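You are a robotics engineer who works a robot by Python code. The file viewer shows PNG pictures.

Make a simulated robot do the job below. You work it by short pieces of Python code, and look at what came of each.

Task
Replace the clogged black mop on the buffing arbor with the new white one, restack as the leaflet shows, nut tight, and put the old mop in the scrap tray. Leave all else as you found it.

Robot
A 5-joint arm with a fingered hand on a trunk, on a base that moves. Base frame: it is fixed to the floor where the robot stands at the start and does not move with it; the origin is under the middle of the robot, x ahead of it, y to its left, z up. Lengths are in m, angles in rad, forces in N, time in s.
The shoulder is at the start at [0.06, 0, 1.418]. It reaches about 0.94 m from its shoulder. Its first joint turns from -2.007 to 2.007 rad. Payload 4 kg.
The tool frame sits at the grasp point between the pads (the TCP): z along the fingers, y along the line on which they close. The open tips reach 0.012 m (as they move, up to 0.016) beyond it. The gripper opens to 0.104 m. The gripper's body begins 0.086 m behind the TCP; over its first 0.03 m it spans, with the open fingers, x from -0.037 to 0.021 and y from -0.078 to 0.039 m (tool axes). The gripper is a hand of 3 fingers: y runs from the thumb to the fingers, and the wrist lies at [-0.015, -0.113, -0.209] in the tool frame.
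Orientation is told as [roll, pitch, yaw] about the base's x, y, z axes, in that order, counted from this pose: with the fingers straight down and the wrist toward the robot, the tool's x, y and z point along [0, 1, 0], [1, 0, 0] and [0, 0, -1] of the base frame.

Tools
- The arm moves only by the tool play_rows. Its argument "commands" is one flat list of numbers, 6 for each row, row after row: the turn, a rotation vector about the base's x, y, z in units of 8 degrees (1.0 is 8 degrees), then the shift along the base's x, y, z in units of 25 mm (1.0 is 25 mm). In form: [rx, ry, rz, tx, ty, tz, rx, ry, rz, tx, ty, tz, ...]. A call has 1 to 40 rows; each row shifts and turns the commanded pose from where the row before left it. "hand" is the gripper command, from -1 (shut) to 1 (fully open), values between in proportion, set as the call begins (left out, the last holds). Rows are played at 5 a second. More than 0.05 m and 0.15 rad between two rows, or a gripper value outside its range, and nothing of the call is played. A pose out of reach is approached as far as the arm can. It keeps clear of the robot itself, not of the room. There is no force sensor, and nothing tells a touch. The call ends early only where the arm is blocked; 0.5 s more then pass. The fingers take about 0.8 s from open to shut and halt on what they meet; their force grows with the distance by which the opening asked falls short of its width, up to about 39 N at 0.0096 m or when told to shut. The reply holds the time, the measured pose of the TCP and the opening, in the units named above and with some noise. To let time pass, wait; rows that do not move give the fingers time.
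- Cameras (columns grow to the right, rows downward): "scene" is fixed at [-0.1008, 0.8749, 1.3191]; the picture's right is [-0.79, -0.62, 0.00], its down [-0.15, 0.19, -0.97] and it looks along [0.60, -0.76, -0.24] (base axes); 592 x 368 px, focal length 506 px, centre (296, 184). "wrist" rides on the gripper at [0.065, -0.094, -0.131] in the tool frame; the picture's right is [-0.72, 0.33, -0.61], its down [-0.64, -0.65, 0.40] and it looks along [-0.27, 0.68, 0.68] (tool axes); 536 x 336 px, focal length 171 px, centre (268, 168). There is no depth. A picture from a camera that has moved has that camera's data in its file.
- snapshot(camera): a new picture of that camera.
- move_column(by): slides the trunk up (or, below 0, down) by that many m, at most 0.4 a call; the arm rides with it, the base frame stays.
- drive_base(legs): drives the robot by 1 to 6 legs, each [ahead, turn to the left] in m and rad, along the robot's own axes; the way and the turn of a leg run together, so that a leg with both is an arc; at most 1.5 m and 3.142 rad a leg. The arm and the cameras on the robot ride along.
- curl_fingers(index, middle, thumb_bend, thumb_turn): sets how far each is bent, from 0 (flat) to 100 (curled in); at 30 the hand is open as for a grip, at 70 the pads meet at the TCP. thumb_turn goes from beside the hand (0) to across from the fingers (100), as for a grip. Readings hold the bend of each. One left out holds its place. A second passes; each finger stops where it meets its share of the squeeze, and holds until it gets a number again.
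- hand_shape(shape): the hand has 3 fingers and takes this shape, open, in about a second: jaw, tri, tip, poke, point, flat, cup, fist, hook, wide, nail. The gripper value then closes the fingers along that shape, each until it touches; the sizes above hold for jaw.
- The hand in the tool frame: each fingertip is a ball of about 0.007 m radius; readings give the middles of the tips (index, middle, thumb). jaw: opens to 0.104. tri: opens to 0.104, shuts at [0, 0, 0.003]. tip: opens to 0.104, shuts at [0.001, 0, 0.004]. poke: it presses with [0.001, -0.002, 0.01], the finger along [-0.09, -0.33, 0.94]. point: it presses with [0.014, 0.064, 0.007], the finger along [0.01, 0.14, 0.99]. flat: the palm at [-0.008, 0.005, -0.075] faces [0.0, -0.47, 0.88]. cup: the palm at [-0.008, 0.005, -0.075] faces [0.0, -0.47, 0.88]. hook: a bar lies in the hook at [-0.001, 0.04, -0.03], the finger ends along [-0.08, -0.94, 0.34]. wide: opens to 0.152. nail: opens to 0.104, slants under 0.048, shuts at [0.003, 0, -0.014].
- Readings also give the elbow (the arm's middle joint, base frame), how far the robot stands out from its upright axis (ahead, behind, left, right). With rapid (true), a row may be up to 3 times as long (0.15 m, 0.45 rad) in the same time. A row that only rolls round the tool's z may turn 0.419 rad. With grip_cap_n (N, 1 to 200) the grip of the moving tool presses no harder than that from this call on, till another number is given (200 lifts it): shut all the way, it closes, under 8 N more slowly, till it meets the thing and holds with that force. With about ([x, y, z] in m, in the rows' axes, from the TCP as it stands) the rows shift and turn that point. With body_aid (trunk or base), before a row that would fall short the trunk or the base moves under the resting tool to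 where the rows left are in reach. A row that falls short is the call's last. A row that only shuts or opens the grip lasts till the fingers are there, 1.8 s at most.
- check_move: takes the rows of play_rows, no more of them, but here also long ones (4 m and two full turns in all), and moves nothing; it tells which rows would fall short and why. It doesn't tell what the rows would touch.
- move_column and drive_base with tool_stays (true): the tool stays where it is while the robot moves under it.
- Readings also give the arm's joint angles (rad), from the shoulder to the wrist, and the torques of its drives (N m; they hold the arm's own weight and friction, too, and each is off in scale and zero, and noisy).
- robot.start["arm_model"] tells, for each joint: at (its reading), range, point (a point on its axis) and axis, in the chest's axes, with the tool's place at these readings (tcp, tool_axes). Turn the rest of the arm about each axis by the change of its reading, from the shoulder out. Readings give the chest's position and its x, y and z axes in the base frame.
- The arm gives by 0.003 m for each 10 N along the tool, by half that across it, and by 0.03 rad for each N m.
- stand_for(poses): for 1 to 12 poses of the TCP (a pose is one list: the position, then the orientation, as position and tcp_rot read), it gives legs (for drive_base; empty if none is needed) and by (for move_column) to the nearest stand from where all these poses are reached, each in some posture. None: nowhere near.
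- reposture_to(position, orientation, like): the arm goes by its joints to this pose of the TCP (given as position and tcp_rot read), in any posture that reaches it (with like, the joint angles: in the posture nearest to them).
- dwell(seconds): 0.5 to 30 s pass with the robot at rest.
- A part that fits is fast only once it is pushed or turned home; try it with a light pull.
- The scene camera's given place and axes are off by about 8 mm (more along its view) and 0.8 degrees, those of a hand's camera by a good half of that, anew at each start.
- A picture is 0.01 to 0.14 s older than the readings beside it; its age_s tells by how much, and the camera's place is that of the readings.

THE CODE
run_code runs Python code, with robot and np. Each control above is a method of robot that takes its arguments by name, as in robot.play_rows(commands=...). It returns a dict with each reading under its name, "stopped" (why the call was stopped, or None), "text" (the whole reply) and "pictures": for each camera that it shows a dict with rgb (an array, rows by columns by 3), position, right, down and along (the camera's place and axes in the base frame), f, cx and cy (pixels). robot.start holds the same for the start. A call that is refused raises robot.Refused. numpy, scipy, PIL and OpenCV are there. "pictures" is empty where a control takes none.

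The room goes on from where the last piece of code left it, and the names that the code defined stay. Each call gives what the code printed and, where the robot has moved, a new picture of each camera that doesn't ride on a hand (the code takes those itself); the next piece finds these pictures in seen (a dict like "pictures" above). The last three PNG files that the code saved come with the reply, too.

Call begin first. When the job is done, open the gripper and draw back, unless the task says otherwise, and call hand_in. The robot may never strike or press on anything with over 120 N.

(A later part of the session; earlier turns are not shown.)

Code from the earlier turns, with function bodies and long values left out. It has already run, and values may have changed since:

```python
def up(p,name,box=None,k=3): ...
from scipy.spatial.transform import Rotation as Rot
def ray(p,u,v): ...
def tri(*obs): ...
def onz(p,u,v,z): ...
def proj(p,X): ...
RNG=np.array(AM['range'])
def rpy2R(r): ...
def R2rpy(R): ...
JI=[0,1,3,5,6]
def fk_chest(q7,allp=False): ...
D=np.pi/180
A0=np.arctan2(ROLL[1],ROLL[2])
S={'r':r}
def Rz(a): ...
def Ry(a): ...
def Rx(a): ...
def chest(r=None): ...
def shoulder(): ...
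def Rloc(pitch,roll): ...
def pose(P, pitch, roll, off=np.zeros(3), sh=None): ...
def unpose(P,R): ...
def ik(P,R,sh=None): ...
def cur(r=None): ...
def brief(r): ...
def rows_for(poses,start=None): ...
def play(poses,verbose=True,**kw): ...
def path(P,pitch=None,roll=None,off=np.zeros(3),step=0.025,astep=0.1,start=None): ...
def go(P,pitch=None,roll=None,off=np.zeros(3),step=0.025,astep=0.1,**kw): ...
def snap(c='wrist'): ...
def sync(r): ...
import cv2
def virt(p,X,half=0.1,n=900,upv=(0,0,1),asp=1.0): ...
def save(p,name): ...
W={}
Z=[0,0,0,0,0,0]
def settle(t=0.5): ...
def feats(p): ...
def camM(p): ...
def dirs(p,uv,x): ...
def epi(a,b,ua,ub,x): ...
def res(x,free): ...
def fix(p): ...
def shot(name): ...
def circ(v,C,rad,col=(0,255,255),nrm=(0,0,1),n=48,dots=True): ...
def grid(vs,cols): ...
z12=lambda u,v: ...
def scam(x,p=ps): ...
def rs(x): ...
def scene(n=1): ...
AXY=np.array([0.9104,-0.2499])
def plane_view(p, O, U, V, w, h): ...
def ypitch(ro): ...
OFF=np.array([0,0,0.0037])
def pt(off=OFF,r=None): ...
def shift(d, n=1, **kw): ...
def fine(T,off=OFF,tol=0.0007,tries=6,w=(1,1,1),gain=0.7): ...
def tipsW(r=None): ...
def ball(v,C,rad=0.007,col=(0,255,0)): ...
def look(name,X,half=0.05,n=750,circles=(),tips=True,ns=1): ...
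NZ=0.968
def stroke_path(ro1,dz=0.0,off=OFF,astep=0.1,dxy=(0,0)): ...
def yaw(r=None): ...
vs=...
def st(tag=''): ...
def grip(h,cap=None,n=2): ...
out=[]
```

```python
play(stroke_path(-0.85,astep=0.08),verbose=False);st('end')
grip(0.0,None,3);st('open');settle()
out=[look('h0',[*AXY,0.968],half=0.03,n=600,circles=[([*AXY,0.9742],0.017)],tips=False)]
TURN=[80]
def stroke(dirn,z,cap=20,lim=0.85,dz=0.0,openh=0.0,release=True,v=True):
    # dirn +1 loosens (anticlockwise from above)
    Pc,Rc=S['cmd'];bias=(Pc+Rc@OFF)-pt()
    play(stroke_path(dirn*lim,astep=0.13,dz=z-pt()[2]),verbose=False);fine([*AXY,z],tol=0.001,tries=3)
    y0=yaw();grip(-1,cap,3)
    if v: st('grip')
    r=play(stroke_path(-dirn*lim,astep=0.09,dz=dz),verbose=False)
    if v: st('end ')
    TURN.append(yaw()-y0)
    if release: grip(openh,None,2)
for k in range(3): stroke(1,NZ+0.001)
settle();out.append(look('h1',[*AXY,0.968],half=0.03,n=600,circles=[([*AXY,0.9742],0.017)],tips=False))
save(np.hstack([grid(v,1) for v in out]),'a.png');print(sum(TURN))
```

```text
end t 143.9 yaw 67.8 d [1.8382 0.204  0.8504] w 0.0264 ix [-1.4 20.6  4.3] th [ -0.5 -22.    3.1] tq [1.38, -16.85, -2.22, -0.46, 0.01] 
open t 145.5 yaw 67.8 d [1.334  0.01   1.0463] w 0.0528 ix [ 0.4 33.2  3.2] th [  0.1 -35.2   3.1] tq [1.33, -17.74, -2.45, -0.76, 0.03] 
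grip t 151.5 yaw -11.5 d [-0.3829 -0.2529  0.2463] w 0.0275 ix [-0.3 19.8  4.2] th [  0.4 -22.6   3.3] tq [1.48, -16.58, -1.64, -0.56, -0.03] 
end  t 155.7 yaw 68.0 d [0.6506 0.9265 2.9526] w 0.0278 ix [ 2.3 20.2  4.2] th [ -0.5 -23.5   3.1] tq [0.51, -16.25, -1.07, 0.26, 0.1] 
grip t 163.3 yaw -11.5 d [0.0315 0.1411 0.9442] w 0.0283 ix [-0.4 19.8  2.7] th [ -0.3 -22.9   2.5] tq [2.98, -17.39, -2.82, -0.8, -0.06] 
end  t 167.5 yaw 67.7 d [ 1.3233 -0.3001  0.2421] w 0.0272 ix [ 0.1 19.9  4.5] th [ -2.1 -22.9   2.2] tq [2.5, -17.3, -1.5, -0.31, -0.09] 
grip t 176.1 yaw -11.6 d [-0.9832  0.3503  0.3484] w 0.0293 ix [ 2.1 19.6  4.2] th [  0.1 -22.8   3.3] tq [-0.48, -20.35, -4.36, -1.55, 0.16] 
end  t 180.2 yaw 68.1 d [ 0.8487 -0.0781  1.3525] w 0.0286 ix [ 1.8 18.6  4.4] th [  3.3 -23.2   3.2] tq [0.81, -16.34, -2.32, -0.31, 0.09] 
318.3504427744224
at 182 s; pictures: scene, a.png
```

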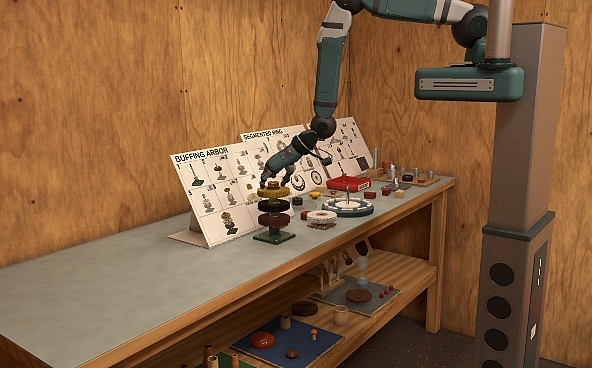

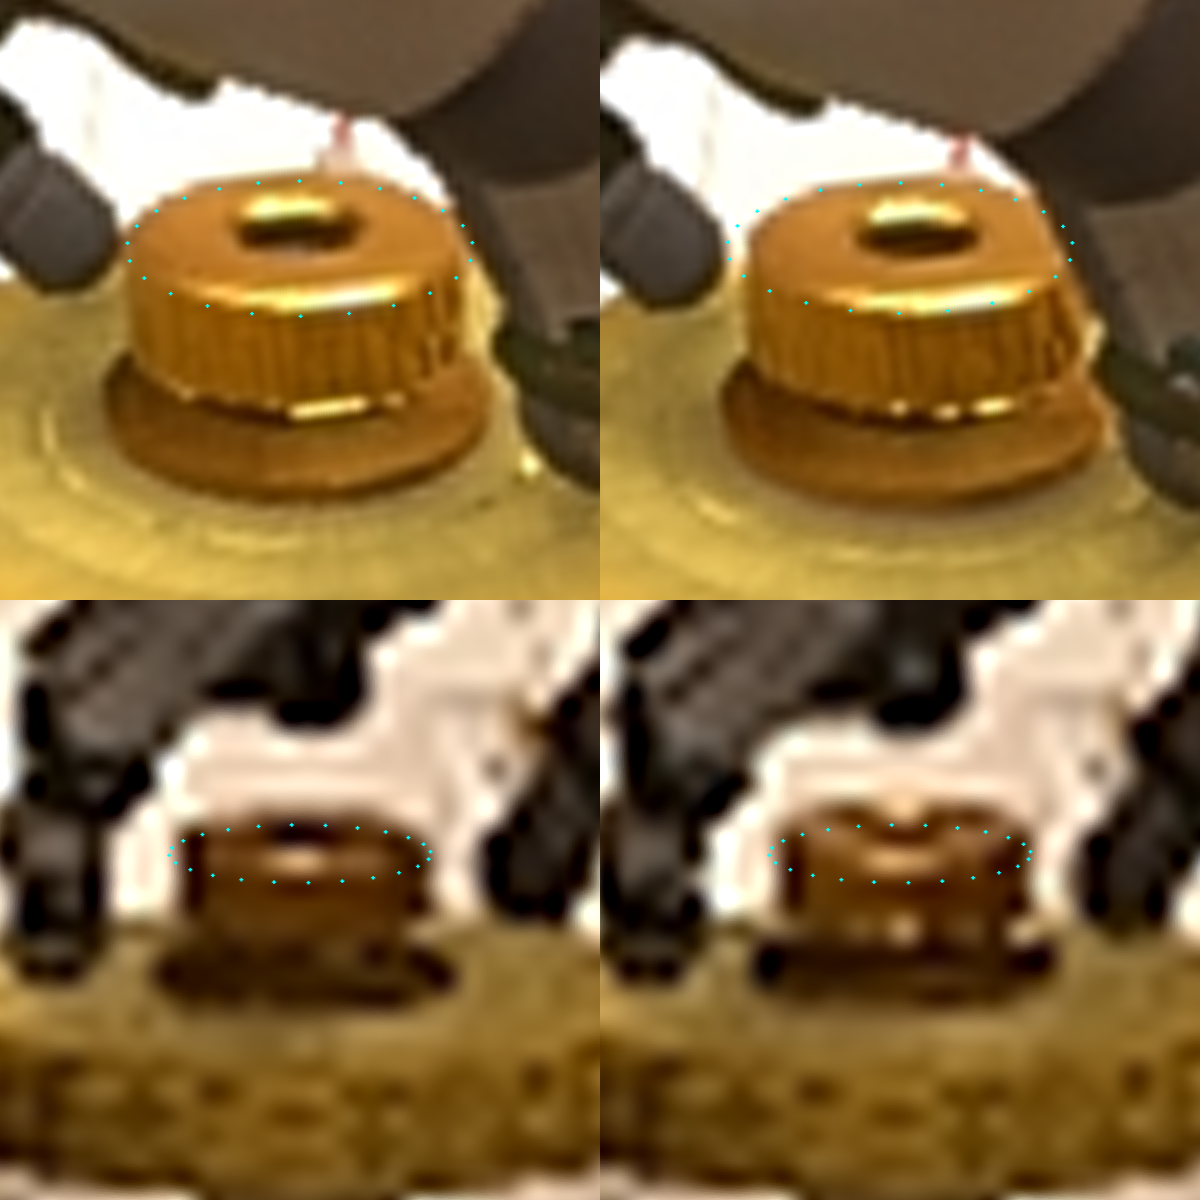

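```python
play(stroke_path(0,astep=0.13,dz=0.012),verbose=False);settle()
def cmdcam(p,PR=None):
    # the same picture with the camera placed by the commanded pose instead of the readings
    P,R=PR or S['cmd'];M=R@CAMR
    return {**p,'position':P+R@CAMP,'right':M[:,0],'down':M[:,1],'along':M[:,2]}
cp=[];cr=[]
for n in [f'c{i}' for i in range(8)]+['n1','n2','n3','n4','n5','h0','h1']:
    P,R=cur(W[n]['r']);cp.append(R.T@(W[n]['position']-P));cr.append(R.T@camM(W[n]))
CAMP=np.mean(cp,0);CAMR=Rot.from_matrix(cr).mean().as_matrix();print(CAMP,np.std(cp,0)*1000,(Rot.from_matrix(cr)*Rot.from_matrix(CAMR).inv()).as_rotvec().std(0))
X=np.array([*AXY,0.965])
def vshift(pa,pb,X=X,half=0.03):
    a=virt(pa,X,half,240);b=virt(pb,X,half,240)
    ga=cv2.cvtColor(a['rgb'],cv2.COLOR_RGB2GRAY).astype(np.float32);gb=cv2.cvtColor(b['rgb'],cv2.COLOR_RGB2GRAY).astype(np.float32)
    m=np.zeros((240,240),np.uint8);m[70:220,20:125]=1
    wm=np.eye(2,3,dtype=np.float32);cv2.findTransformECC(ga,gb,wm,cv2.MOTION_TRANSLATION,(3,100,1e-5),m,5);return wm[:,2]*half*2/240*1000
p0=shot('t0');p0c=cmdcam(p0);base=S['cmd'][0].copy()
for d in [(0,.001,0),(0,.001,0),(0,-.001,0),(0,-.001,0),(0,0,.001),(0,0,.002),(0,0,-.003),(.0005,0,0),(.0015,0,0),(-.002,0,0),(0,0,0.02),(0,0,-0.02)]:
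    shift(d);settle();p=shot('t1');print(np.array(d)*1000,'read-cmd',(cur()[0]-S['cmd'][0])*1000,'pic err by readings',vshift(p0,p),'by command',vshift(p0c,cmdcam(p)))
```

```text
[ 0.0667 -0.1032 -0.1346] [0.9775 0.8688 0.8652] [0.0013 0.0014 0.0011]
[0. 1. 0.] read-cmd [-0.1728 -0.9597 -1.5141] pic err by readings [0.1693 0.3543] by command [ 0.124  -0.5823]
[0. 1. 0.] read-cmd [ 0.3272 -0.2597 -1.0141] pic err by readings [-1.7964  1.2125] by command [ 0.0221 -1.3069]
[ 0. -1.  0.] read-cmd [-1.2728 -1.6597 -0.8141] pic err by readings [0.0378 1.0443] by command [-0.3331 -1.3433]
[ 0. -1.  0.] read-cmd [ 0.3272 -1.1597 -1.3141] pic err by readings [0.4537 0.9992] by command [-0.0041 -0.8188]
[0. 0. 1.] read-cmd [-0.0728 -1.3597 -1.7141] pic err by readings [0.5858 1.0484] by command [ 0.046  -0.9446]
[0. 0. 2.] read-cmd [ 0.9272 -1.0597 -1.0141] pic err by readings [-0.0878  0.7772] by command [ 0.1808 -0.8644]
[ 0.  0. -3.] read-cmd [-0.0728 -0.1597 -0.0141] pic err by readings [-0.2767  1.065 ] by command [ 0.4167 -0.8006]
[0.5 0.  0. ] read-cmd [-0.5728 -0.1597 -0.0141] pic err by readings [-0.2672  1.022 ] by command [ 0.4247 -1.1591]
[1.5 0.  0. ] read-cmd [-0.4728 -0.4597 -1.5141] pic err by readings [-0.9359  1.9822] by command [ 0.2416 -1.1718]
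[-2.  0.  0.] read-cmd [-0.9728 -0.1597 -2.7141] pic err by readings [ 0.5127 -0.269 ] by command [ 0.0607 -1.4905]
[ 0.  0. 20.] read-cmd [-0.0728  0.6403  0.0859] pic err by readings [-1.1154  1.2143] by command [ 0.2251 -0.3285]
[  0.   0. -20.] read-cmd [ 0.1272 -1.4597 -2.1141] pic err by readings [0.2667 0.3859] by command [-0.1147 -1.6697]
at 197 s; pictures: scene
```

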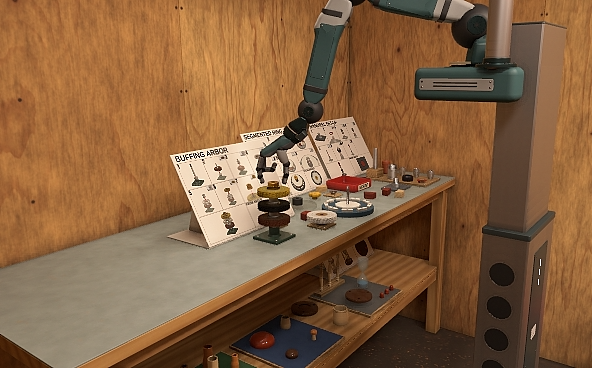

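```python
LOG=[]
_play=play
def play(poses,verbose=False,**kw):
    r=_play(poses,verbose=verbose,**kw)
    if r['stopped']: raise Exception('stopped: '+str(r['stopped']))
    LOG.append((S['cmd'][0].copy(),unpose(*S['cmd']),cur()[0]-S['cmd'][0],Rot.from_matrix(cur()[1]@S['cmd'][1].T).as_rotvec()));return r
BIAS=np.array([0.0003,0.0,-0.0011])
def est(): return S['cmd'][0]+BIAS,S['cmd'][1]
def ept(off=OFF):
    P,R=est();return P+R@off
def mv(T,ro=None,off=OFF,step=0.02,astep=0.12,**kw):
    # tool point off to T (true place), closing line level
    Pc,Rc=S['cmd'];p0,r0=unpose(Pc,Rc);P0=Pc+Rc@off;ro=r0 if ro is None else ro;P1=np.array(T,float)-BIAS
    dp=p0-ypitch(r0)
    n=int(max(1,np.ceil(max(abs(ro-r0)/astep,np.linalg.norm(P1-P0)/step,abs(dp)/0.08))))
    while True:
        out=[pose(P0+(P1-P0)*t,ypitch(r0+(ro-r0)*t)+dp*(1-t),r0+(ro-r0)*t,off) for t in np.arange(1,n+1)/n]
        rw=np.array(rows_for(out))
        if np.linalg.norm(rw[:,:3],axis=1).max()*8*D<0.145 and np.linalg.norm(rw[:,3:],axis=1).max()*.025<0.047: break
        n+=1
    for o in out:
        q=ik(*o)
        if q is None or any(q[i]<RNG[i,0] or q[i]>RNG[i,1] for i in JI): raise Exception(f'out of range {o[0]} {q}')
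    return play(out,**kw)
def shot(name):
    p=snap();p['r']=S['r'];p=fix(p);W[name]={**cmdcam(p,est()),'est':est(),'byread':p};return W[name]
def gray(a): return cv2.cvtColor(a,cv2.COLOR_RGB2GRAY).astype(np.float32)
def nut_rise(p,guess,ref):
    a=virt(ref[0],[*AXY,0.967+ref[1]],0.03,300);b=virt(p,[*AXY,0.967+guess],0.03,300)
    T=a['rgb'][100:235,85:200].astype(np.float32);R=cv2.matchTemplate(b['rgb'].astype(np.float32),T,cv2.TM_CCOEFF_NORMED)
    _,mx,_,l=cv2.minMaxLoc(R);c=np.hypot(*b['along'][:2])
    return guess-(l[1]-100)*0.0002/c,(l[0]-85)*0.2,mx
RISE=[0.0018]
def stroke(dirn,rise,cap=15,lim=0.85,openh=0.0,release=True,pitch=0.002,v=False,astep=0.09):
    z=NZ+rise
    mv([*AXY,z],dirn*lim);y0=yaw();grip(-1,cap,3)
    if v: st('grip')
    w0=S['r']['grip_width']
    mv([*AXY,z+dirn*pitch*lim*94/360],-dirn*lim,astep=astep)
    if v: st('end ')
    TURN.append(yaw()-y0);w1=S['r']['grip_width']
    if release: grip(openh,None,2)
    return w0,w1
mv([*AXY,NZ+0.002],-0.85);settle();REF=(shot('ref'),0.0018)
out=[virt(REF[0],[*AXY,0.972],0.035,300)]
for k in range(7):
    w=stroke(1,RISE[-1]);settle();p=shot('k');e=nut_rise(p,RISE[-1],REF);RISE.append(e[0]);print(round(sum(TURN)),w,np.array(e)*[1000,1,1])
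    out.append(virt(p,[*AXY,0.972],0.035,300))
    if e[2]<0.85: break
save(grid(out,4),'a.png');print(np.mean([l[2] for l in LOG],0)*1000)
```

```text
398 (0.0278, 0.0268) [2.9016 0.2    0.9246]
478 (0.0263, 0.025) [ 3.3422 -1.      0.9014]
557 (0.0277, 0.0266) [ 3.1219 -0.2     0.9084]
637 (0.0259, 0.0258) [ 3.7829 -1.4     0.913 ]
716 (0.0266, 0.0268) [ 4.0032 -1.6     0.9299]
796 (0.0263, 0.0258) [ 5.1048 -1.8     0.9388]
876 (0.0274, 0.0267) [ 4.6641 -1.2     0.8909]
[ 0.217  -0.9429 -0.8204]
at 281 s; pictures: scene, a.png
```

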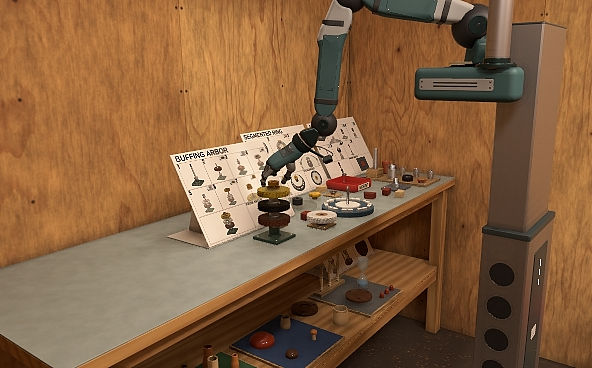

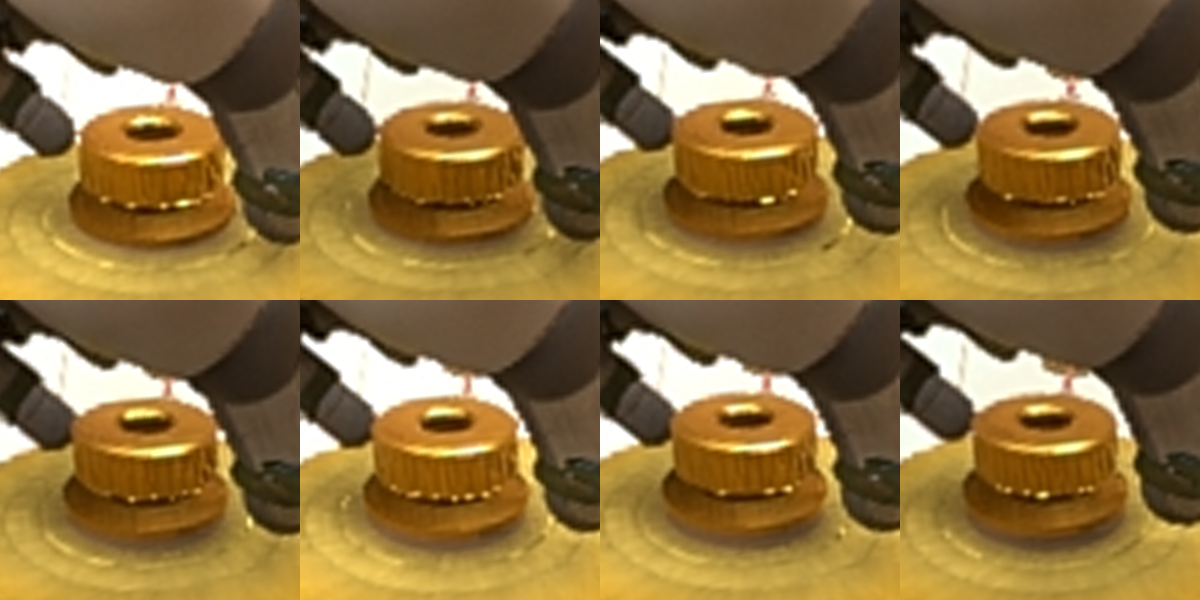

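```python
for l in LOG: print(np.round(l[1][1],2),l[2]*1000,l[3]/D)
print(S['r']['chest position'],S['r']['chest axes'])
rise=0.0047
mv([*AXY,NZ+rise],0);settle();o=[look('p0',[*AXY,0.972],0.035,450,circles=[([*AXY,0.9742+rise],0.017)])]
grip(-1,6,4);settle();st('grip');o.append(look('p1',[*AXY,0.972],0.035,450,circles=[([*AXY,0.9742+rise],0.017)]))
mv([*AXY,NZ+rise+0.003],0,step=0.001);settle();st('pull');o.append(look('p2',[*AXY,0.972],0.035,450,circles=[([*AXY,0.9742+rise],0.017)]))
save(np.hstack([grid(v,1) for v in o]),'a.png')
```

```text
-0.85 [ 0.638  -1.0855 -2.3524] [ 0.0539 -0.1672 -0.1525]
0.85 [-1.2786 -1.9518 -1.0524] [ 0.1096 -0.1412  0.0535]
-0.85 [ 0.2381 -0.5853 -1.3963] [-0.0521 -0.1241  0.0123]
0.85 [ 0.0215  0.6482 -0.554 ] [ 0.2777 -0.1763 -0.1711]
-0.85 [ 0.6381  0.2148 -0.7979] [-0.1999  0.1212  0.0105]
0.85 [-0.0833 -0.8508  0.6053] [-0.0357  0.0056 -0.1343]
-0.85 [ 0.44   -0.4807 -0.7385] [-0.0836 -0.0496 -0.1238]
0.85 [-0.6787 -0.9518 -1.8743] [ 0.0089 -0.062  -0.0639]
-0.85 [ 1.1382 -0.4851 -2.1182] [-0.0521 -0.1241 -0.0519]
0.85 [-0.7763 -1.7523  0.1647] [ 0.1326 -0.0293 -0.1687]
-0.85 [ 1.2373 -1.2874 -0.5791] [ 0.0027  0.1629 -0.0403]
0.85 [-1.4764 -1.3523 -0.9556] [ 0.0999  0.0945 -0.2267]
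-0.85 [ 1.7374 -0.8872 -0.7995] [-0.009  -0.0179  0.0099]
0.85 [-0.578  -1.8519  1.1428] [ 0.2655 -0.233  -0.3853]
-0.85 [ 2.0382 -1.4852 -1.001 ] [-0.2114 -0.0594 -0.1062]
[0.3644, -0.5216, 1.4177] [[0.9999, 0.0116, -0.0001], [-0.0116, 0.9999, -0.0002], [0.0, 0.0002, 1.0]]
grip t 286.2 yaw 27.6 d [-0.0852 -2.9964  3.6   ] w 0.0305 ix [ 0.7 22.1  3.5] th [  0.1 -22.4   3.2] tq [1.15, -17.85, -3.47, -0.43, 0.01] 
pull t 287.6 yaw 27.6 d [ 0.3148 -2.9964  6.6   ] w 0.0299 ix [ 0.2 21.6  3.3] th [  0.1 -22.4   3.2] tq [1.55, -20.82, -3.92, -0.74, 0.03]
at 288 s; pictures: scene, a.png
```

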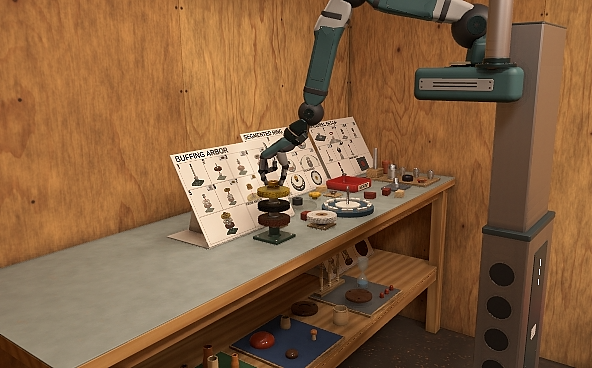

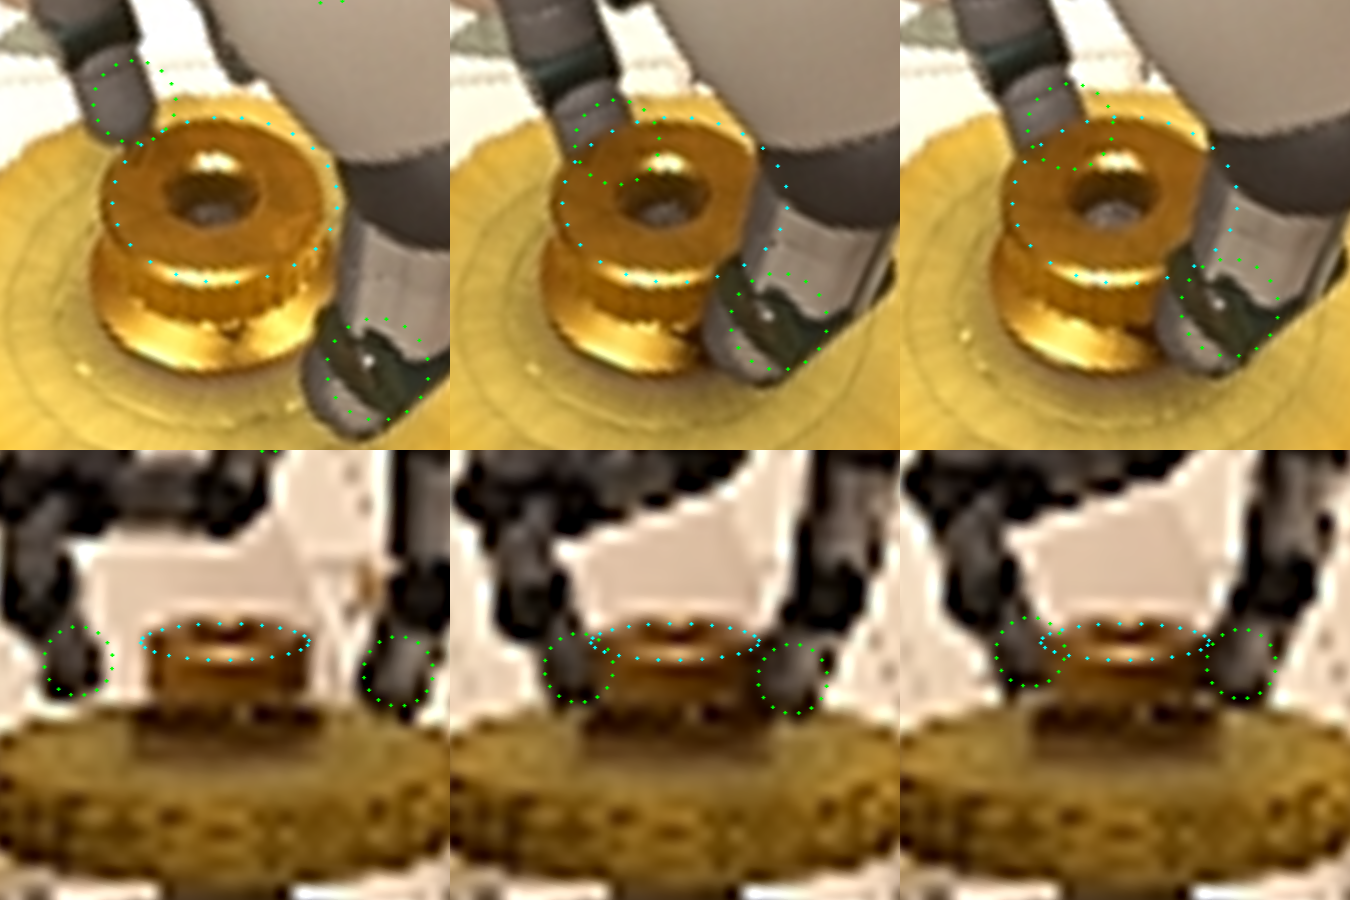

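```python
mv([*AXY,NZ+rise],0,step=0.0015);grip(0.0,None,2)
BIAS=np.array([0.0002,-0.0018,-0.0011])
def play(poses,verbose=False,learn=0.2,**kw):
    global BIAS
    old=S['r']['position']
    r=_play(poses,verbose=verbose,**kw)
    if r['stopped']: raise Exception('stopped: '+str(r['stopped']))
    e=cur()[0]-S['cmd'][0]
    LOG.append((S['cmd'][0].copy(),unpose(*S['cmd']),e,Rot.from_matrix(cur()[1]@S['cmd'][1].T).as_rotvec()))
    if learn and np.abs(np.array(old)-r['position']).max()>0.0003: BIAS=BIAS+learn*(e-BIAS)
    return r
GREF=[None]
def loosen(n,rise,out):
    for k in range(n):
        w=stroke(1,rise,release=False,pitch=0.00175);rise+=0.00039;settle();p=shot('k')
        e=nut_rise(p,rise,GREF[0] or REF);rise+=0.3*(e[0]-rise)
        print(round(sum(TURN)),w,np.array(e)*[1000,1,1],'rise %.1f'%(rise*1000),BIAS*1000,S['r']['joint torques'][1])
        out.append(virt(p,[*AXY,0.969+rise],0.035,300))
        if e[2]<0.75 or abs(e[0]-rise)>0.002 or abs(e[1])>2.5: print('check');return rise,False
        if GREF[0] is None: GREF[0]=(p,e[0])
        grip(0.0,None,2)
    return rise,True
out=[];rise,ok=loosen(8,0.0047,out);save(grid(out,4),'a.png')
```

```text
956 (0.0291, 0.0273) [ 4.6497 -0.4     0.87  ] rise 5.0 [ 0.0118 -1.8673 -0.6386] -17.09
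1035 (0.0253, 0.0249) [5.568  0.6    0.9327] rise 5.4 [-0.0769 -1.6738 -0.6404] -16.56
1115 (0.0277, 0.0262) [6.4641 0.2    0.9585] rise 6.0 [ 0.0746 -2.1405 -0.7847] -17.72
1195 (0.0262, 0.0246) [6.832  0.2    0.9574] rise 6.5 [-0.2142 -2.0867 -0.7641] -17.6
1274 (0.0296, 0.0294) [ 6.914  -0.2     0.9479] rise 6.9 [-0.3629 -2.2731 -0.6523] -15.96
1354 (0.0289, 0.0277) [6.8639 0.2    0.9659] rise 7.2 [-0.1517 -2.5593 -0.7166] -15.84
1434 (0.0294, 0.0287) [ 6.6809 -1.6     0.906 ] rise 7.3 [-0.1607 -2.9256 -0.484 ] -16.47
1513 (0.0267, 0.0263) [ 7.027  -0.2     0.9239] rise 7.5 [ 0.03   -3.5705 -0.0817] -15.39
at 383 s; pictures: scene, a.png
```

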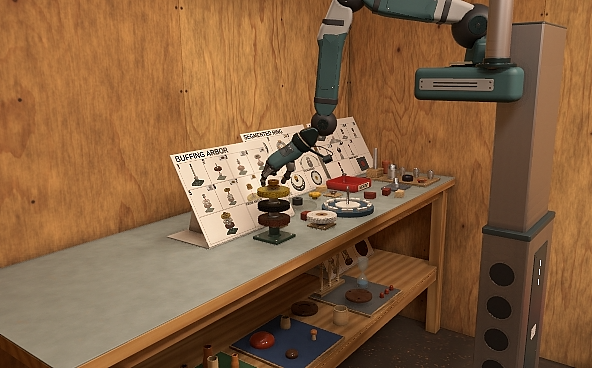

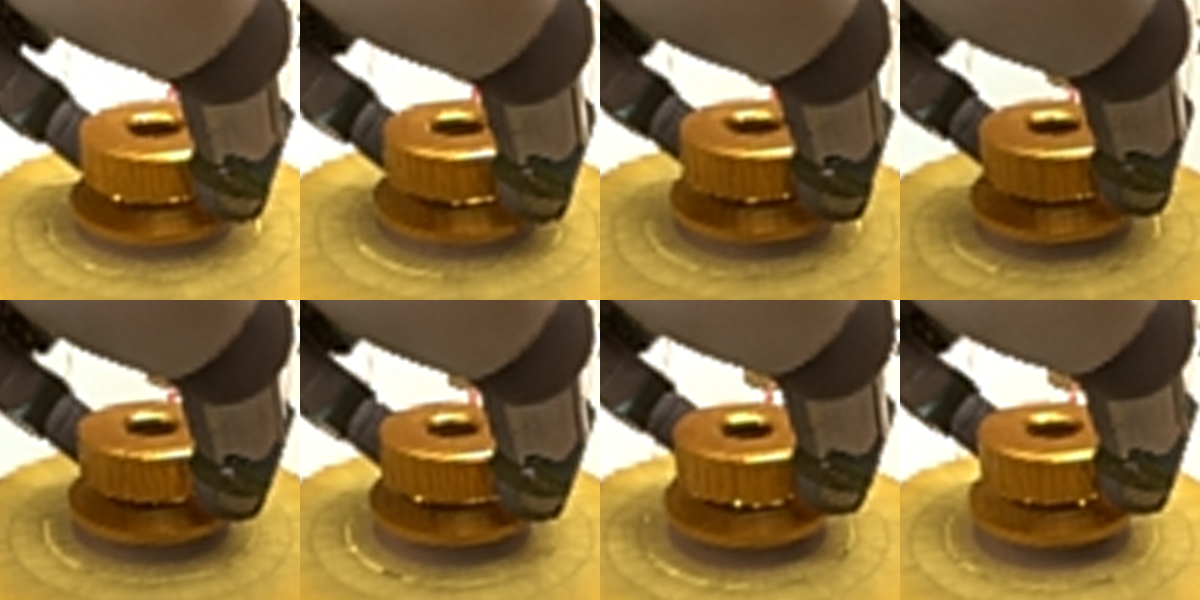

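```python
rise=0.0069
mv([*AXY,NZ+rise],0);settle();o=[look('p0',[*AXY,0.972],0.035,450,circles=[([*AXY,0.9742+rise],0.017)])]
grip(-1,6,4);settle();st('grip');o.append(look('p1',[*AXY,0.972],0.035,450,circles=[([*AXY,0.9742+rise],0.017)]))
mv([*AXY,NZ+rise+0.003],0,step=0.001);settle();st('pull');o.append(look('p2',[*AXY,0.972],0.035,450,circles=[([*AXY,0.9742+rise],0.017)]))
save(np.hstack([grid(v,1) for v in o]),'a.png');print(BIAS*1000,S['r']['chest position'],S['r']['chest axes'])
```

```text
grip t 388.1 yaw 27.8 d [ 0.115  -0.6046  7.2   ] w 0.0309 ix [ 0.9 21.   4.1] th [ -0.4 -23.7   3. ] tq [1.3, -18.46, -3.75, -0.64, 0.05] 
pull t 389.7 yaw 27.8 d [-0.6915 -1.5081  8.    ] w 0.0291 ix [ 0.1 23.2  4. ] th [ -0.4 -23.7   3. ] tq [1.23, -20.7, -4.63, -1.13, 0.08] 
[-0.11   -3.9705 -0.4217] [0.3662, -0.5202, 1.4177] [[0.9999, 0.0117, -0.0003], [-0.0117, 0.9999, -0.0003], [0.0003, 0.0003, 1.0]]
at 390 s; pictures: scene, a.png
```

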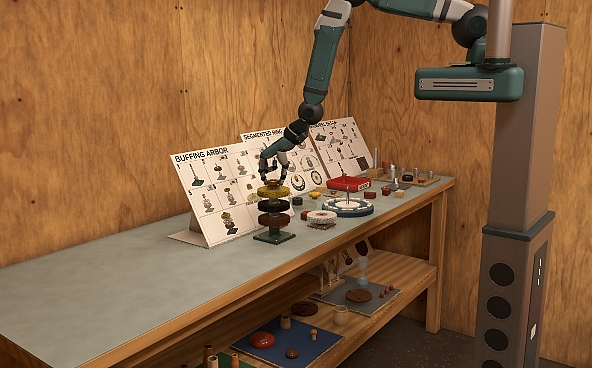

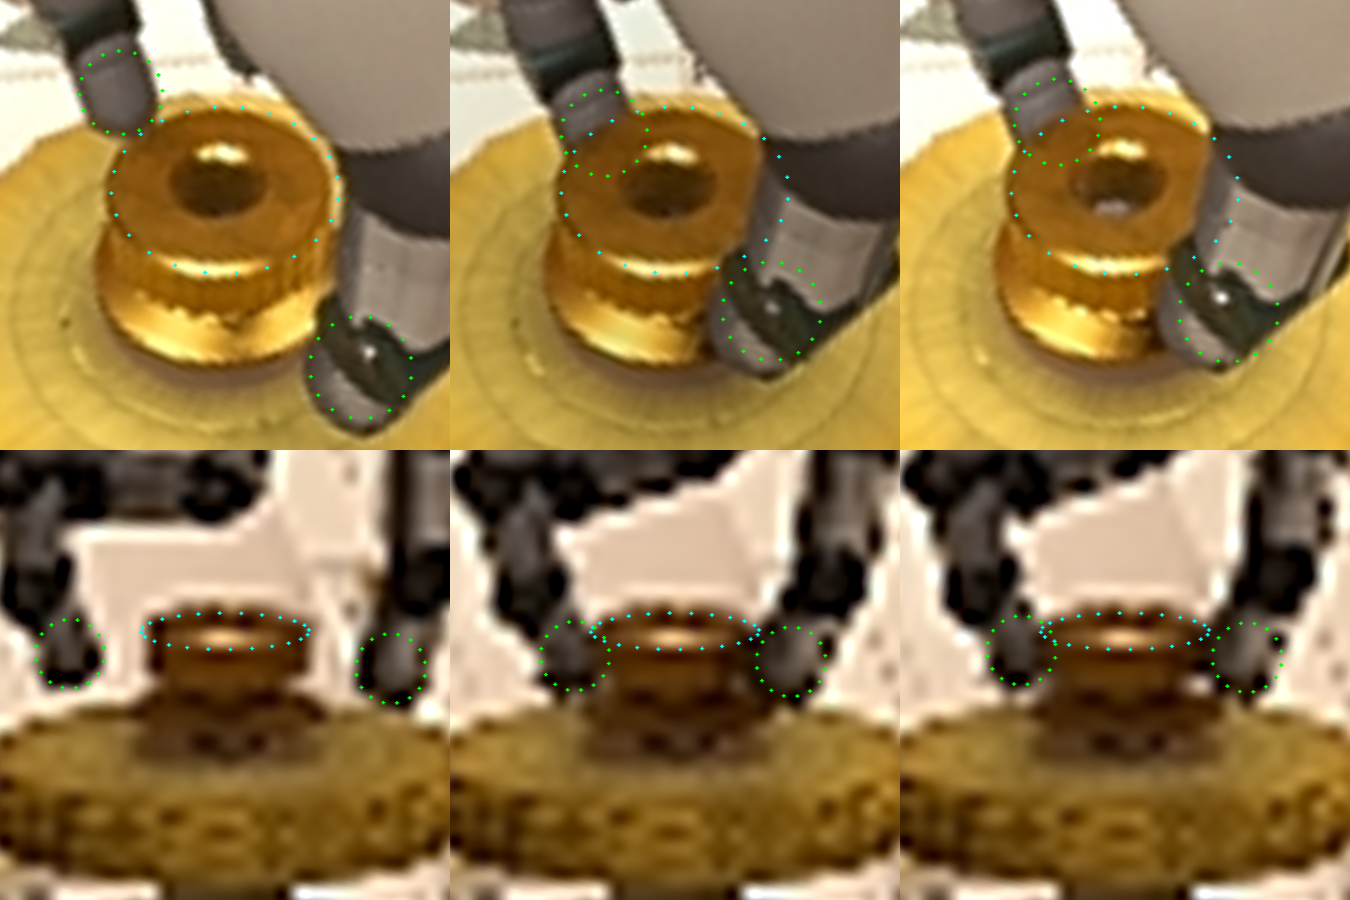

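```python
mv([*AXY,NZ+rise],0,step=0.0015,learn=0);grip(0.0,None,2)
def nut_shift(pa,pb,z):
    a=virt(pa,[*AXY,z],0.03,300);b=virt(pb,[*AXY,z],0.03,300)
    T=a['rgb'][110:250,55:170].astype(np.float32);R=cv2.matchTemplate(b['rgb'].astype(np.float32),T,cv2.TM_CCOEFF_NORMED)
    _,mx,_,l=cv2.minMaxLoc(R);return -(l[1]-110)*0.2/np.hypot(*b['along'][:2]),mx
def pulltest(rise,out=None,d=0.004):
    mv([*AXY,NZ+rise-0.0005],0);grip(-1,6,3);settle();a=shot('pa');t0=S['r']['joint torques'][1]
    mv(ept()+[0,0,d],0,step=0.0014,learn=0);settle();b=shot('pb');t1=S['r']['joint torques'][1]
    s=nut_shift(a,b,0.967+rise);print('  pull: nut moved %.1f mm (%.2f), torque change %.1f'%(*s,t1-t0))
    if out is not None: out+=[virt(a,[*AXY,0.969+rise],0.035,300),virt(b,[*AXY,0.969+rise],0.035,300)]
    if s[0]>2: return True
    mv(ept()-[0,0,d*0.6],0,step=0.0014,learn=0);grip(0.0,None,2);return False
out=[];rise=0.0074;free=False
for j in range(4):
    rise,ok=loosen(2,rise,out)
    if not ok: break
    free=pulltest(rise,out)
    if free: break
save(grid(out,4),'a.png');print(free,rise)
```

```text
1593 (0.0283, 0.0284) [ 8.0101 -0.4     0.8252] rise 7.9 [-0.0595 -3.9554 -0.3204] -16.1
1673 (0.0272, 0.0268) [7.5855 0.2    0.8977] rise 8.0 [-0.2689 -4.3002  0.0386] -15.78
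  pull: nut moved 2.8 mm (0.96), torque change -1.2
True 0.008047885863679
at 420 s; pictures: scene, a.png
```

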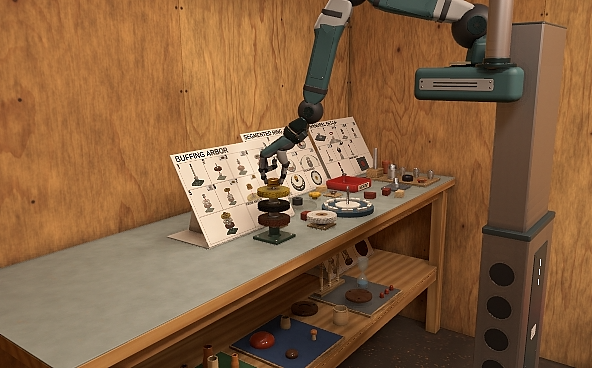

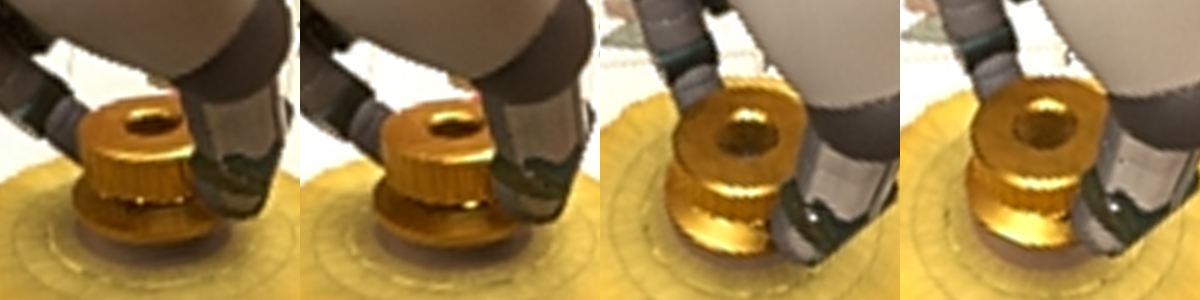

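```python
mv(ept()-[0,0,0.0037],0,step=0.0013,learn=0);grip(0.0,None,2)
mv([*AXY,1.04],0);S['r']=robot.hand_shape(shape='tri');grip(0.05,None,2)
mv([*AXY,1.0],0);mv([*AXY,NZ+0.008],0,step=0.008);settle()
C=[([*AXY,0.9742+0.008],0.017)]
o=[look('nt0',[*AXY,0.976],0.035,600,circles=C)]
save(np.hstack([grid(v,1) for v in o]),'a.png');print(BIAS*1000);st()
```

```text
[-0.7489 -4.8802  0.249 ]
 t 428.8 yaw 27.8 d [-0.9998 -0.6083  9.1   ] w 0.0553 ix [ 9.3 33.3  4.1] th [  0.6 -34.7   2.9] tq [1.34, -18.27, -3.32, -0.67, 0.0]
at 429 s; pictures: scene, a.png
```

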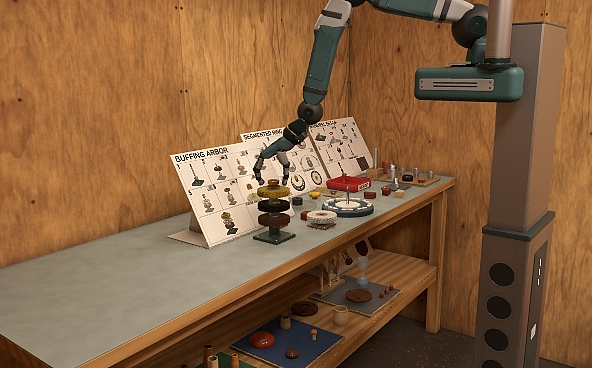

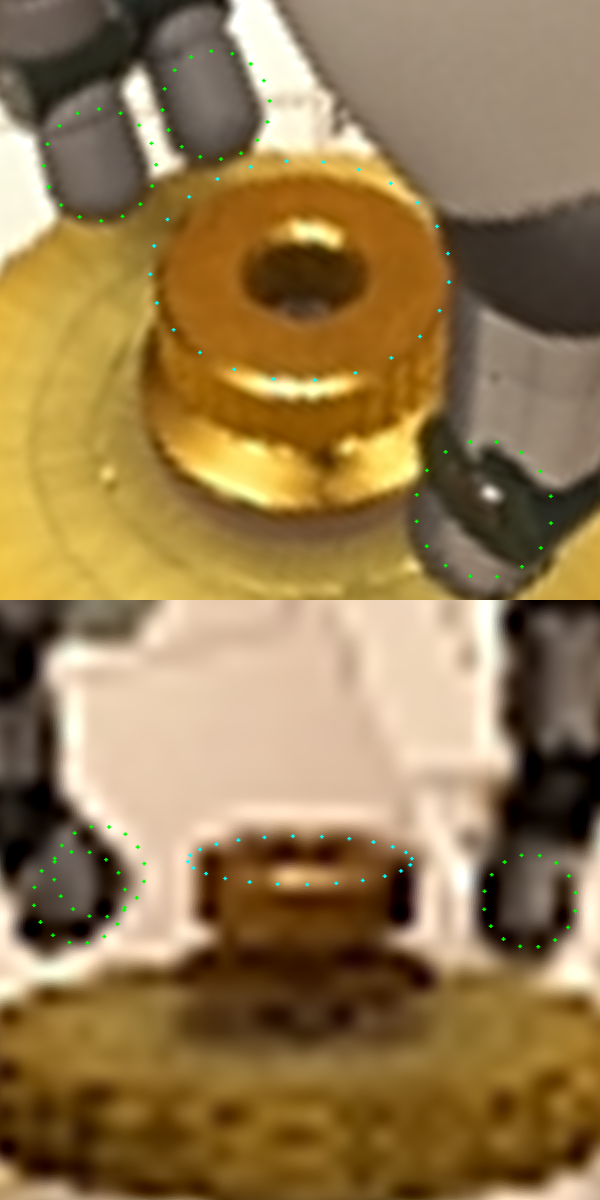

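```python
mv([*AXY,1.15],0,step=0.03)
c0=np.array(S['r']['chest position'])
r=robot.move_column(by=-0.13);S['r']=r;settle();print(r['chest position'],r['position'],r['stopped'])
S['cmd']=(S['cmd'][0]+BIAS+[0,0,-0.13],S['cmd'][1]);BIAS=np.zeros(3);print((cur()[0]-S['cmd'][0])*1000)
for z in (1.015,1.01,1.005,1.0,0.995,0.99):
    mv([*AXY,z],0,learn=0.3);print(LOG[-1][2]*1000,LOG[-1][3]/D)
mv([*AXY,NZ+0.0075],0,step=0.008);settle()
C=[([*AXY,0.9742+0.0075],0.017)]
o=[look('nt0',[*AXY,0.976],0.035,600,circles=C)]
save(np.hstack([grid(v,1) for v in o]),'a.png');print(BIAS*1000);st()
for P in ([0.83,-0.15,0.815],[0.90,-0.05,0.81],[0.84,0.07,0.81],[0.81,-0.345,0.815],[0.869,-0.442,0.83],[0.91,-0.25,1.06]): print(ik(*pose(P,A0,0,OFF)))
```

```text
[0.3659, -0.5212, 1.2889] [0.9081, -0.2513, 1.0245] None
[-2.06 -0.92  0.4 ]
[-1.8 -0.4 -0.1] [-0.1014 -0.0533  0.1492]
[-1.54 -0.72  0.37] [-0.2295 -0.0558  0.169 ]
[-1.94 -1.6  -0.51] [-0.1281 -0.0026  0.1529]
[-1.17 -0.69 -0.39] [-0.2294 -0.0563  0.3806]
[-0.27 -1.39 -0.38] [-0.2294 -0.0563  0.371 ]
[-2.1  -1.6  -1.54] [-0.2294 -0.0564  0.3346]
[-1.44 -0.89 -0.67]
 t 438.8 yaw 28.0 d [-0.8963  0.7852  7.3   ] w 0.0553 ix [ 9.3 33.3  4.1] th [  0.6 -34.7   2.9] tq [1.0, -16.52, -4.89, -0.62, 0.02] 
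[-0.703   1.2231  0.      1.7305  0.     -0.4578 -0.    ]
[-0.7475  1.4036  0.      1.2004  0.     -0.1083  0.    ]
[-0.9267  1.5502  0.      0.8469  0.      0.0987 -0.    ]
[-0.3815  1.1787  0.      2.1217  0.     -0.8045 -0.    ]
[-0.1304  1.1317  0.      2.0774  0.     -0.7133  0.    ]
[-0.4709  0.5837  0.      1.9879  0.     -0.0759  0.    ]
at 439 s; pictures: scene, a.png
```

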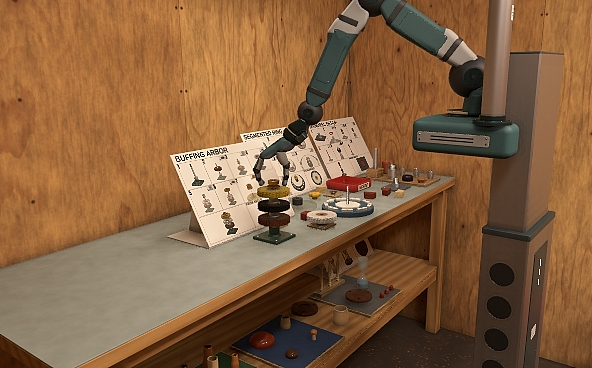

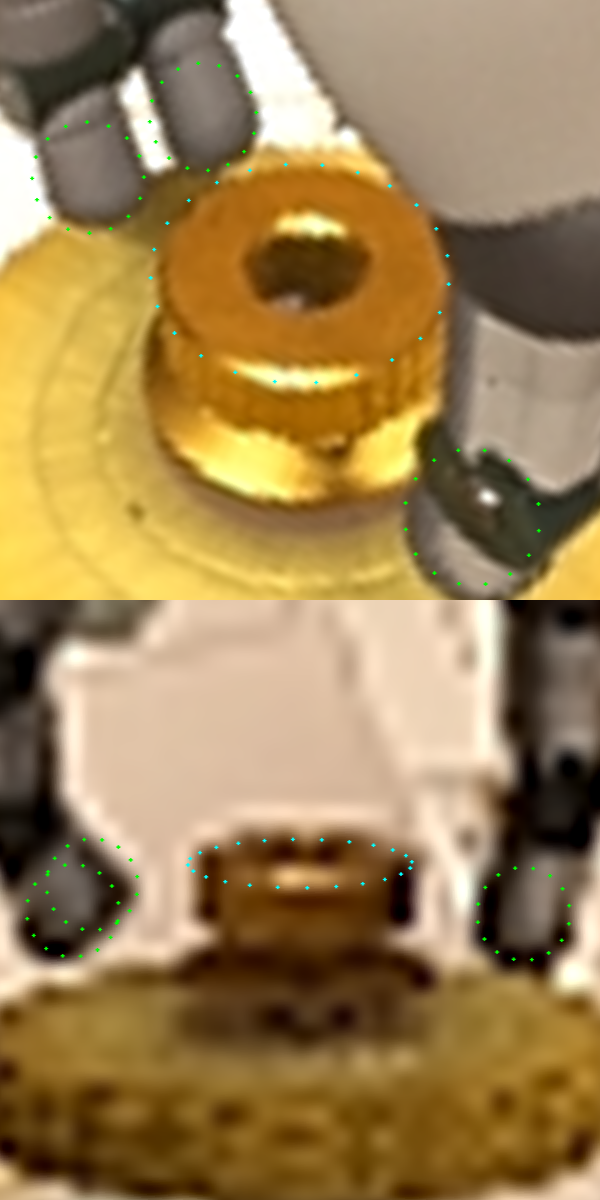

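```python
grip(-1,10,4);settle();st('grip');print(S['r']['fingertips'])
o=[look('nt1',[*AXY,0.976],0.04,500,circles=C)]
mv([*AXY,NZ+0.0075+0.005],0,step=0.0015,learn=0);settle();st('up5');o.append(look('nt2',[*AXY,0.976],0.04,500,circles=C))
e=nut_shift(W['nt1'],W['nt2'],0.975);print(e)
if e[0]>3:
    mv([*AXY,NZ+0.035],0,step=0.004);settle();st('up');o.append(look('nt3',[*AXY,0.985],0.04,500,circles=[([*AXY,0.971],0.006)]))
save(np.hstack([grid(v,1) for v in o]),'a.png')
```

```text
grip t 441.4 yaw 28.0 d [-0.793   0.7869  7.2   ] w 0.0273 ix [ 8.9 19.4  4.8] th [  0.  -23.1   2.4] tq [1.06, -17.04, -4.91, -0.73, 0.03] 
[[0.0089, 0.0194, 0.0048], [-0.009, 0.0202, 0.0036], [0.0, -0.0231, 0.0024]]
up5 t 443.1 yaw 28.0 d [ 0.5037  1.9852 11.8   ] w 0.0273 ix [ 8.9 19.4  4.8] th [  0.  -23.1   2.4] tq [1.01, -17.21, -5.18, -0.77, 0.02] 
(np.float64(5.234158157210646), 0.9852838516235352)
up t 445.1 yaw 28.0 d [-0.8963 -0.3148 34.9   ] w 0.027 ix [ 8.9 19.4  4.8] th [  0.6 -21.7   3.4] tq [1.66, -16.72, -5.64, -0.77, 0.05]
at 445 s; pictures: scene, a.png
```

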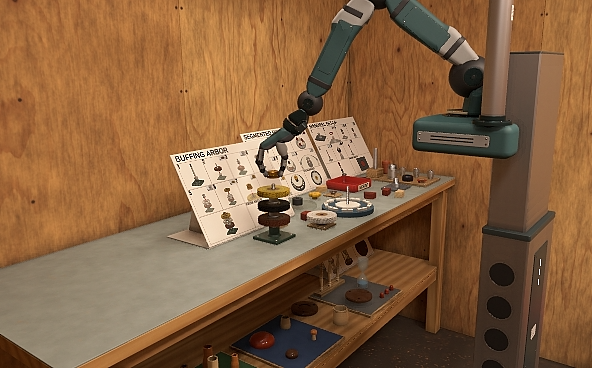

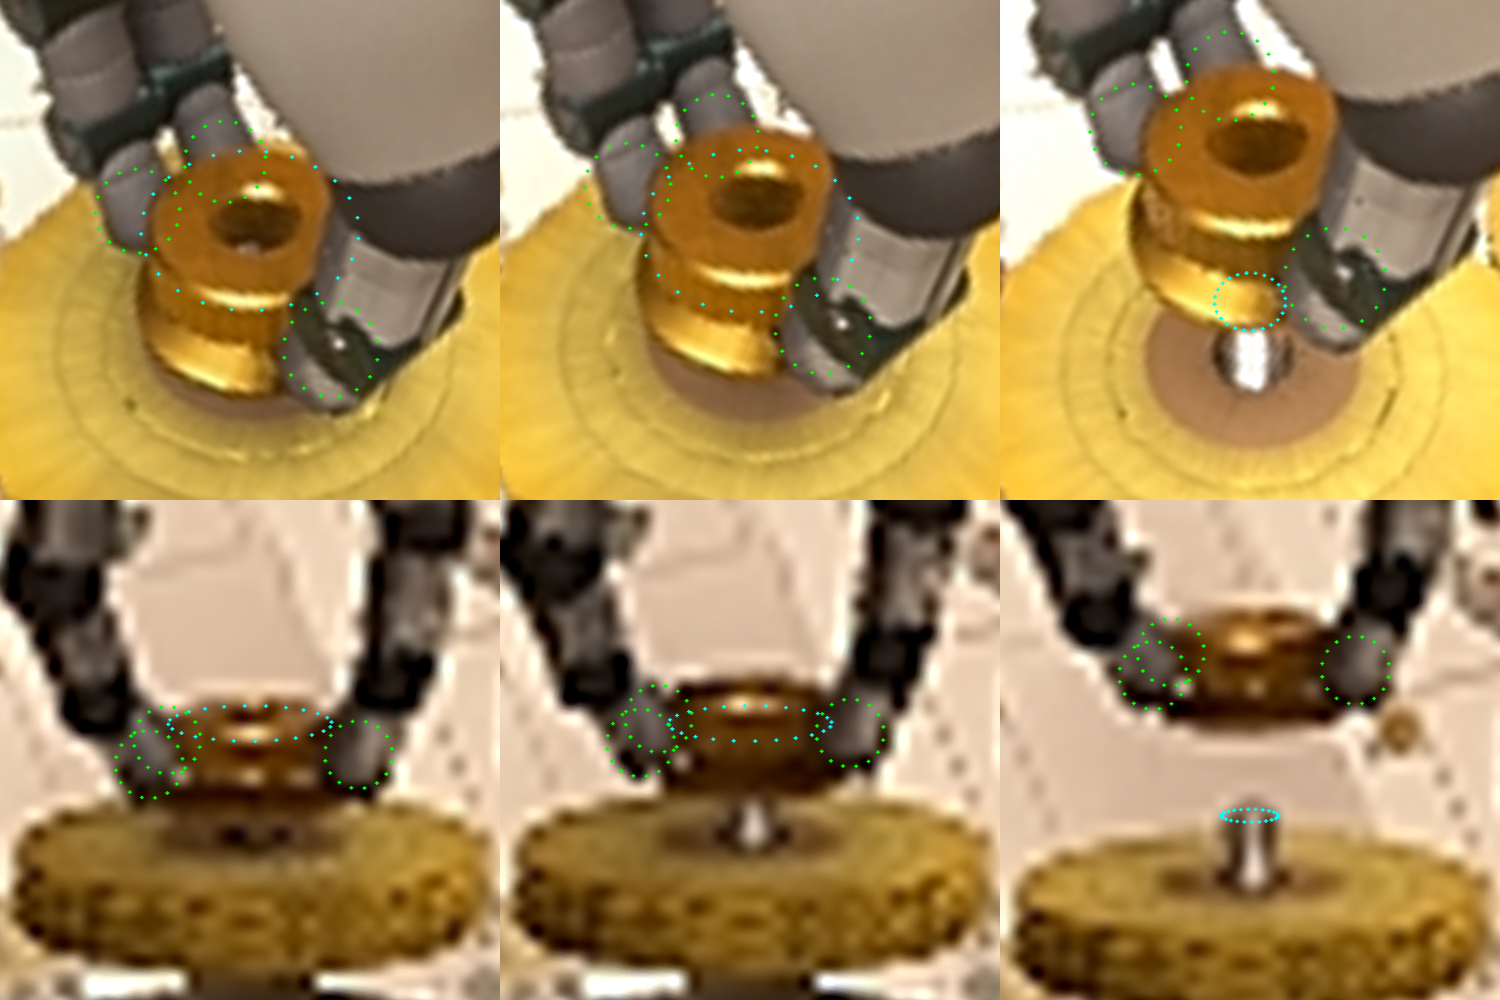

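```python
def ortho(p,x0,x1,y0,y1,z,res=0.001):
    xs=np.arange(x1,x0,-res);ys=np.arange(y1,y0,-res);Xg,Yg=np.meshgrid(xs,ys,indexing='ij')
    Pn=np.stack([Xg,Yg,np.full_like(Xg,z)],-1)-p['position'];d=Pn@p['along']
    u=p['cx']+p['f']*(Pn@p['right'])/d-.5;v=p['cy']+p['f']*(Pn@p['down'])/d-.5
    return cv2.remap(p['rgb'],u.astype(np.float32),v.astype(np.float32),cv2.INTER_CUBIC)
def hp(a):
    a=a.astype(np.float32);a=a[...,0]-a[...,2]+a.mean(-1)*0.5;return cv2.GaussianBlur(a,(0,0),1.5)-cv2.GaussianBlur(a,(0,0),7)
for a,b in [('w2','c4'),('w3','c3'),('c3','c5'),('w3','c5'),('w2','c3')]:
    zs=np.arange(0.78,0.82,0.001);sc_=[np.corrcoef(hp(ortho(W[a],0.78,0.85,-0.17,-0.06,z)).ravel(),hp(ortho(W[b],0.78,0.85,-0.17,-0.06,z)).ravel())[0,1] for z in zs]
    print(a,b,zs[np.argmax(sc_)],max(sc_))
NP=np.array([0.83,-0.14])
mv([*AXY,1.02],0);mv([*NP,1.02],0);mv([*NP,0.84],0);mv([*NP,0.822],0,step=0.005);settle();st()
o=[look('np0',[*NP,0.812],0.04,600,circles=[([*NP,0.80],0.02),([*NP,0.822-0.0123],0.02)])]
save(np.hstack([grid(v,2) for v in o]),'a.png')
```

```text
w2 c4 0.803 0.7595801940006423
w3 c3 0.796 0.8202360325122838
c3 c5 0.798 0.774217947485976
w3 c5 0.801 0.8668353313845905
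w2 c3 0.8 0.7260360834205233
 t 451.3 yaw 41.7 d [ -80.0077  111.8031 -146.1   ] w 0.0271 ix [ 9.8 18.   4.1] th [  0.6 -21.7   3.4] tq [1.2, -19.4, -3.79, -0.78, 0.05]
at 451 s; pictures: scene, a.png
```

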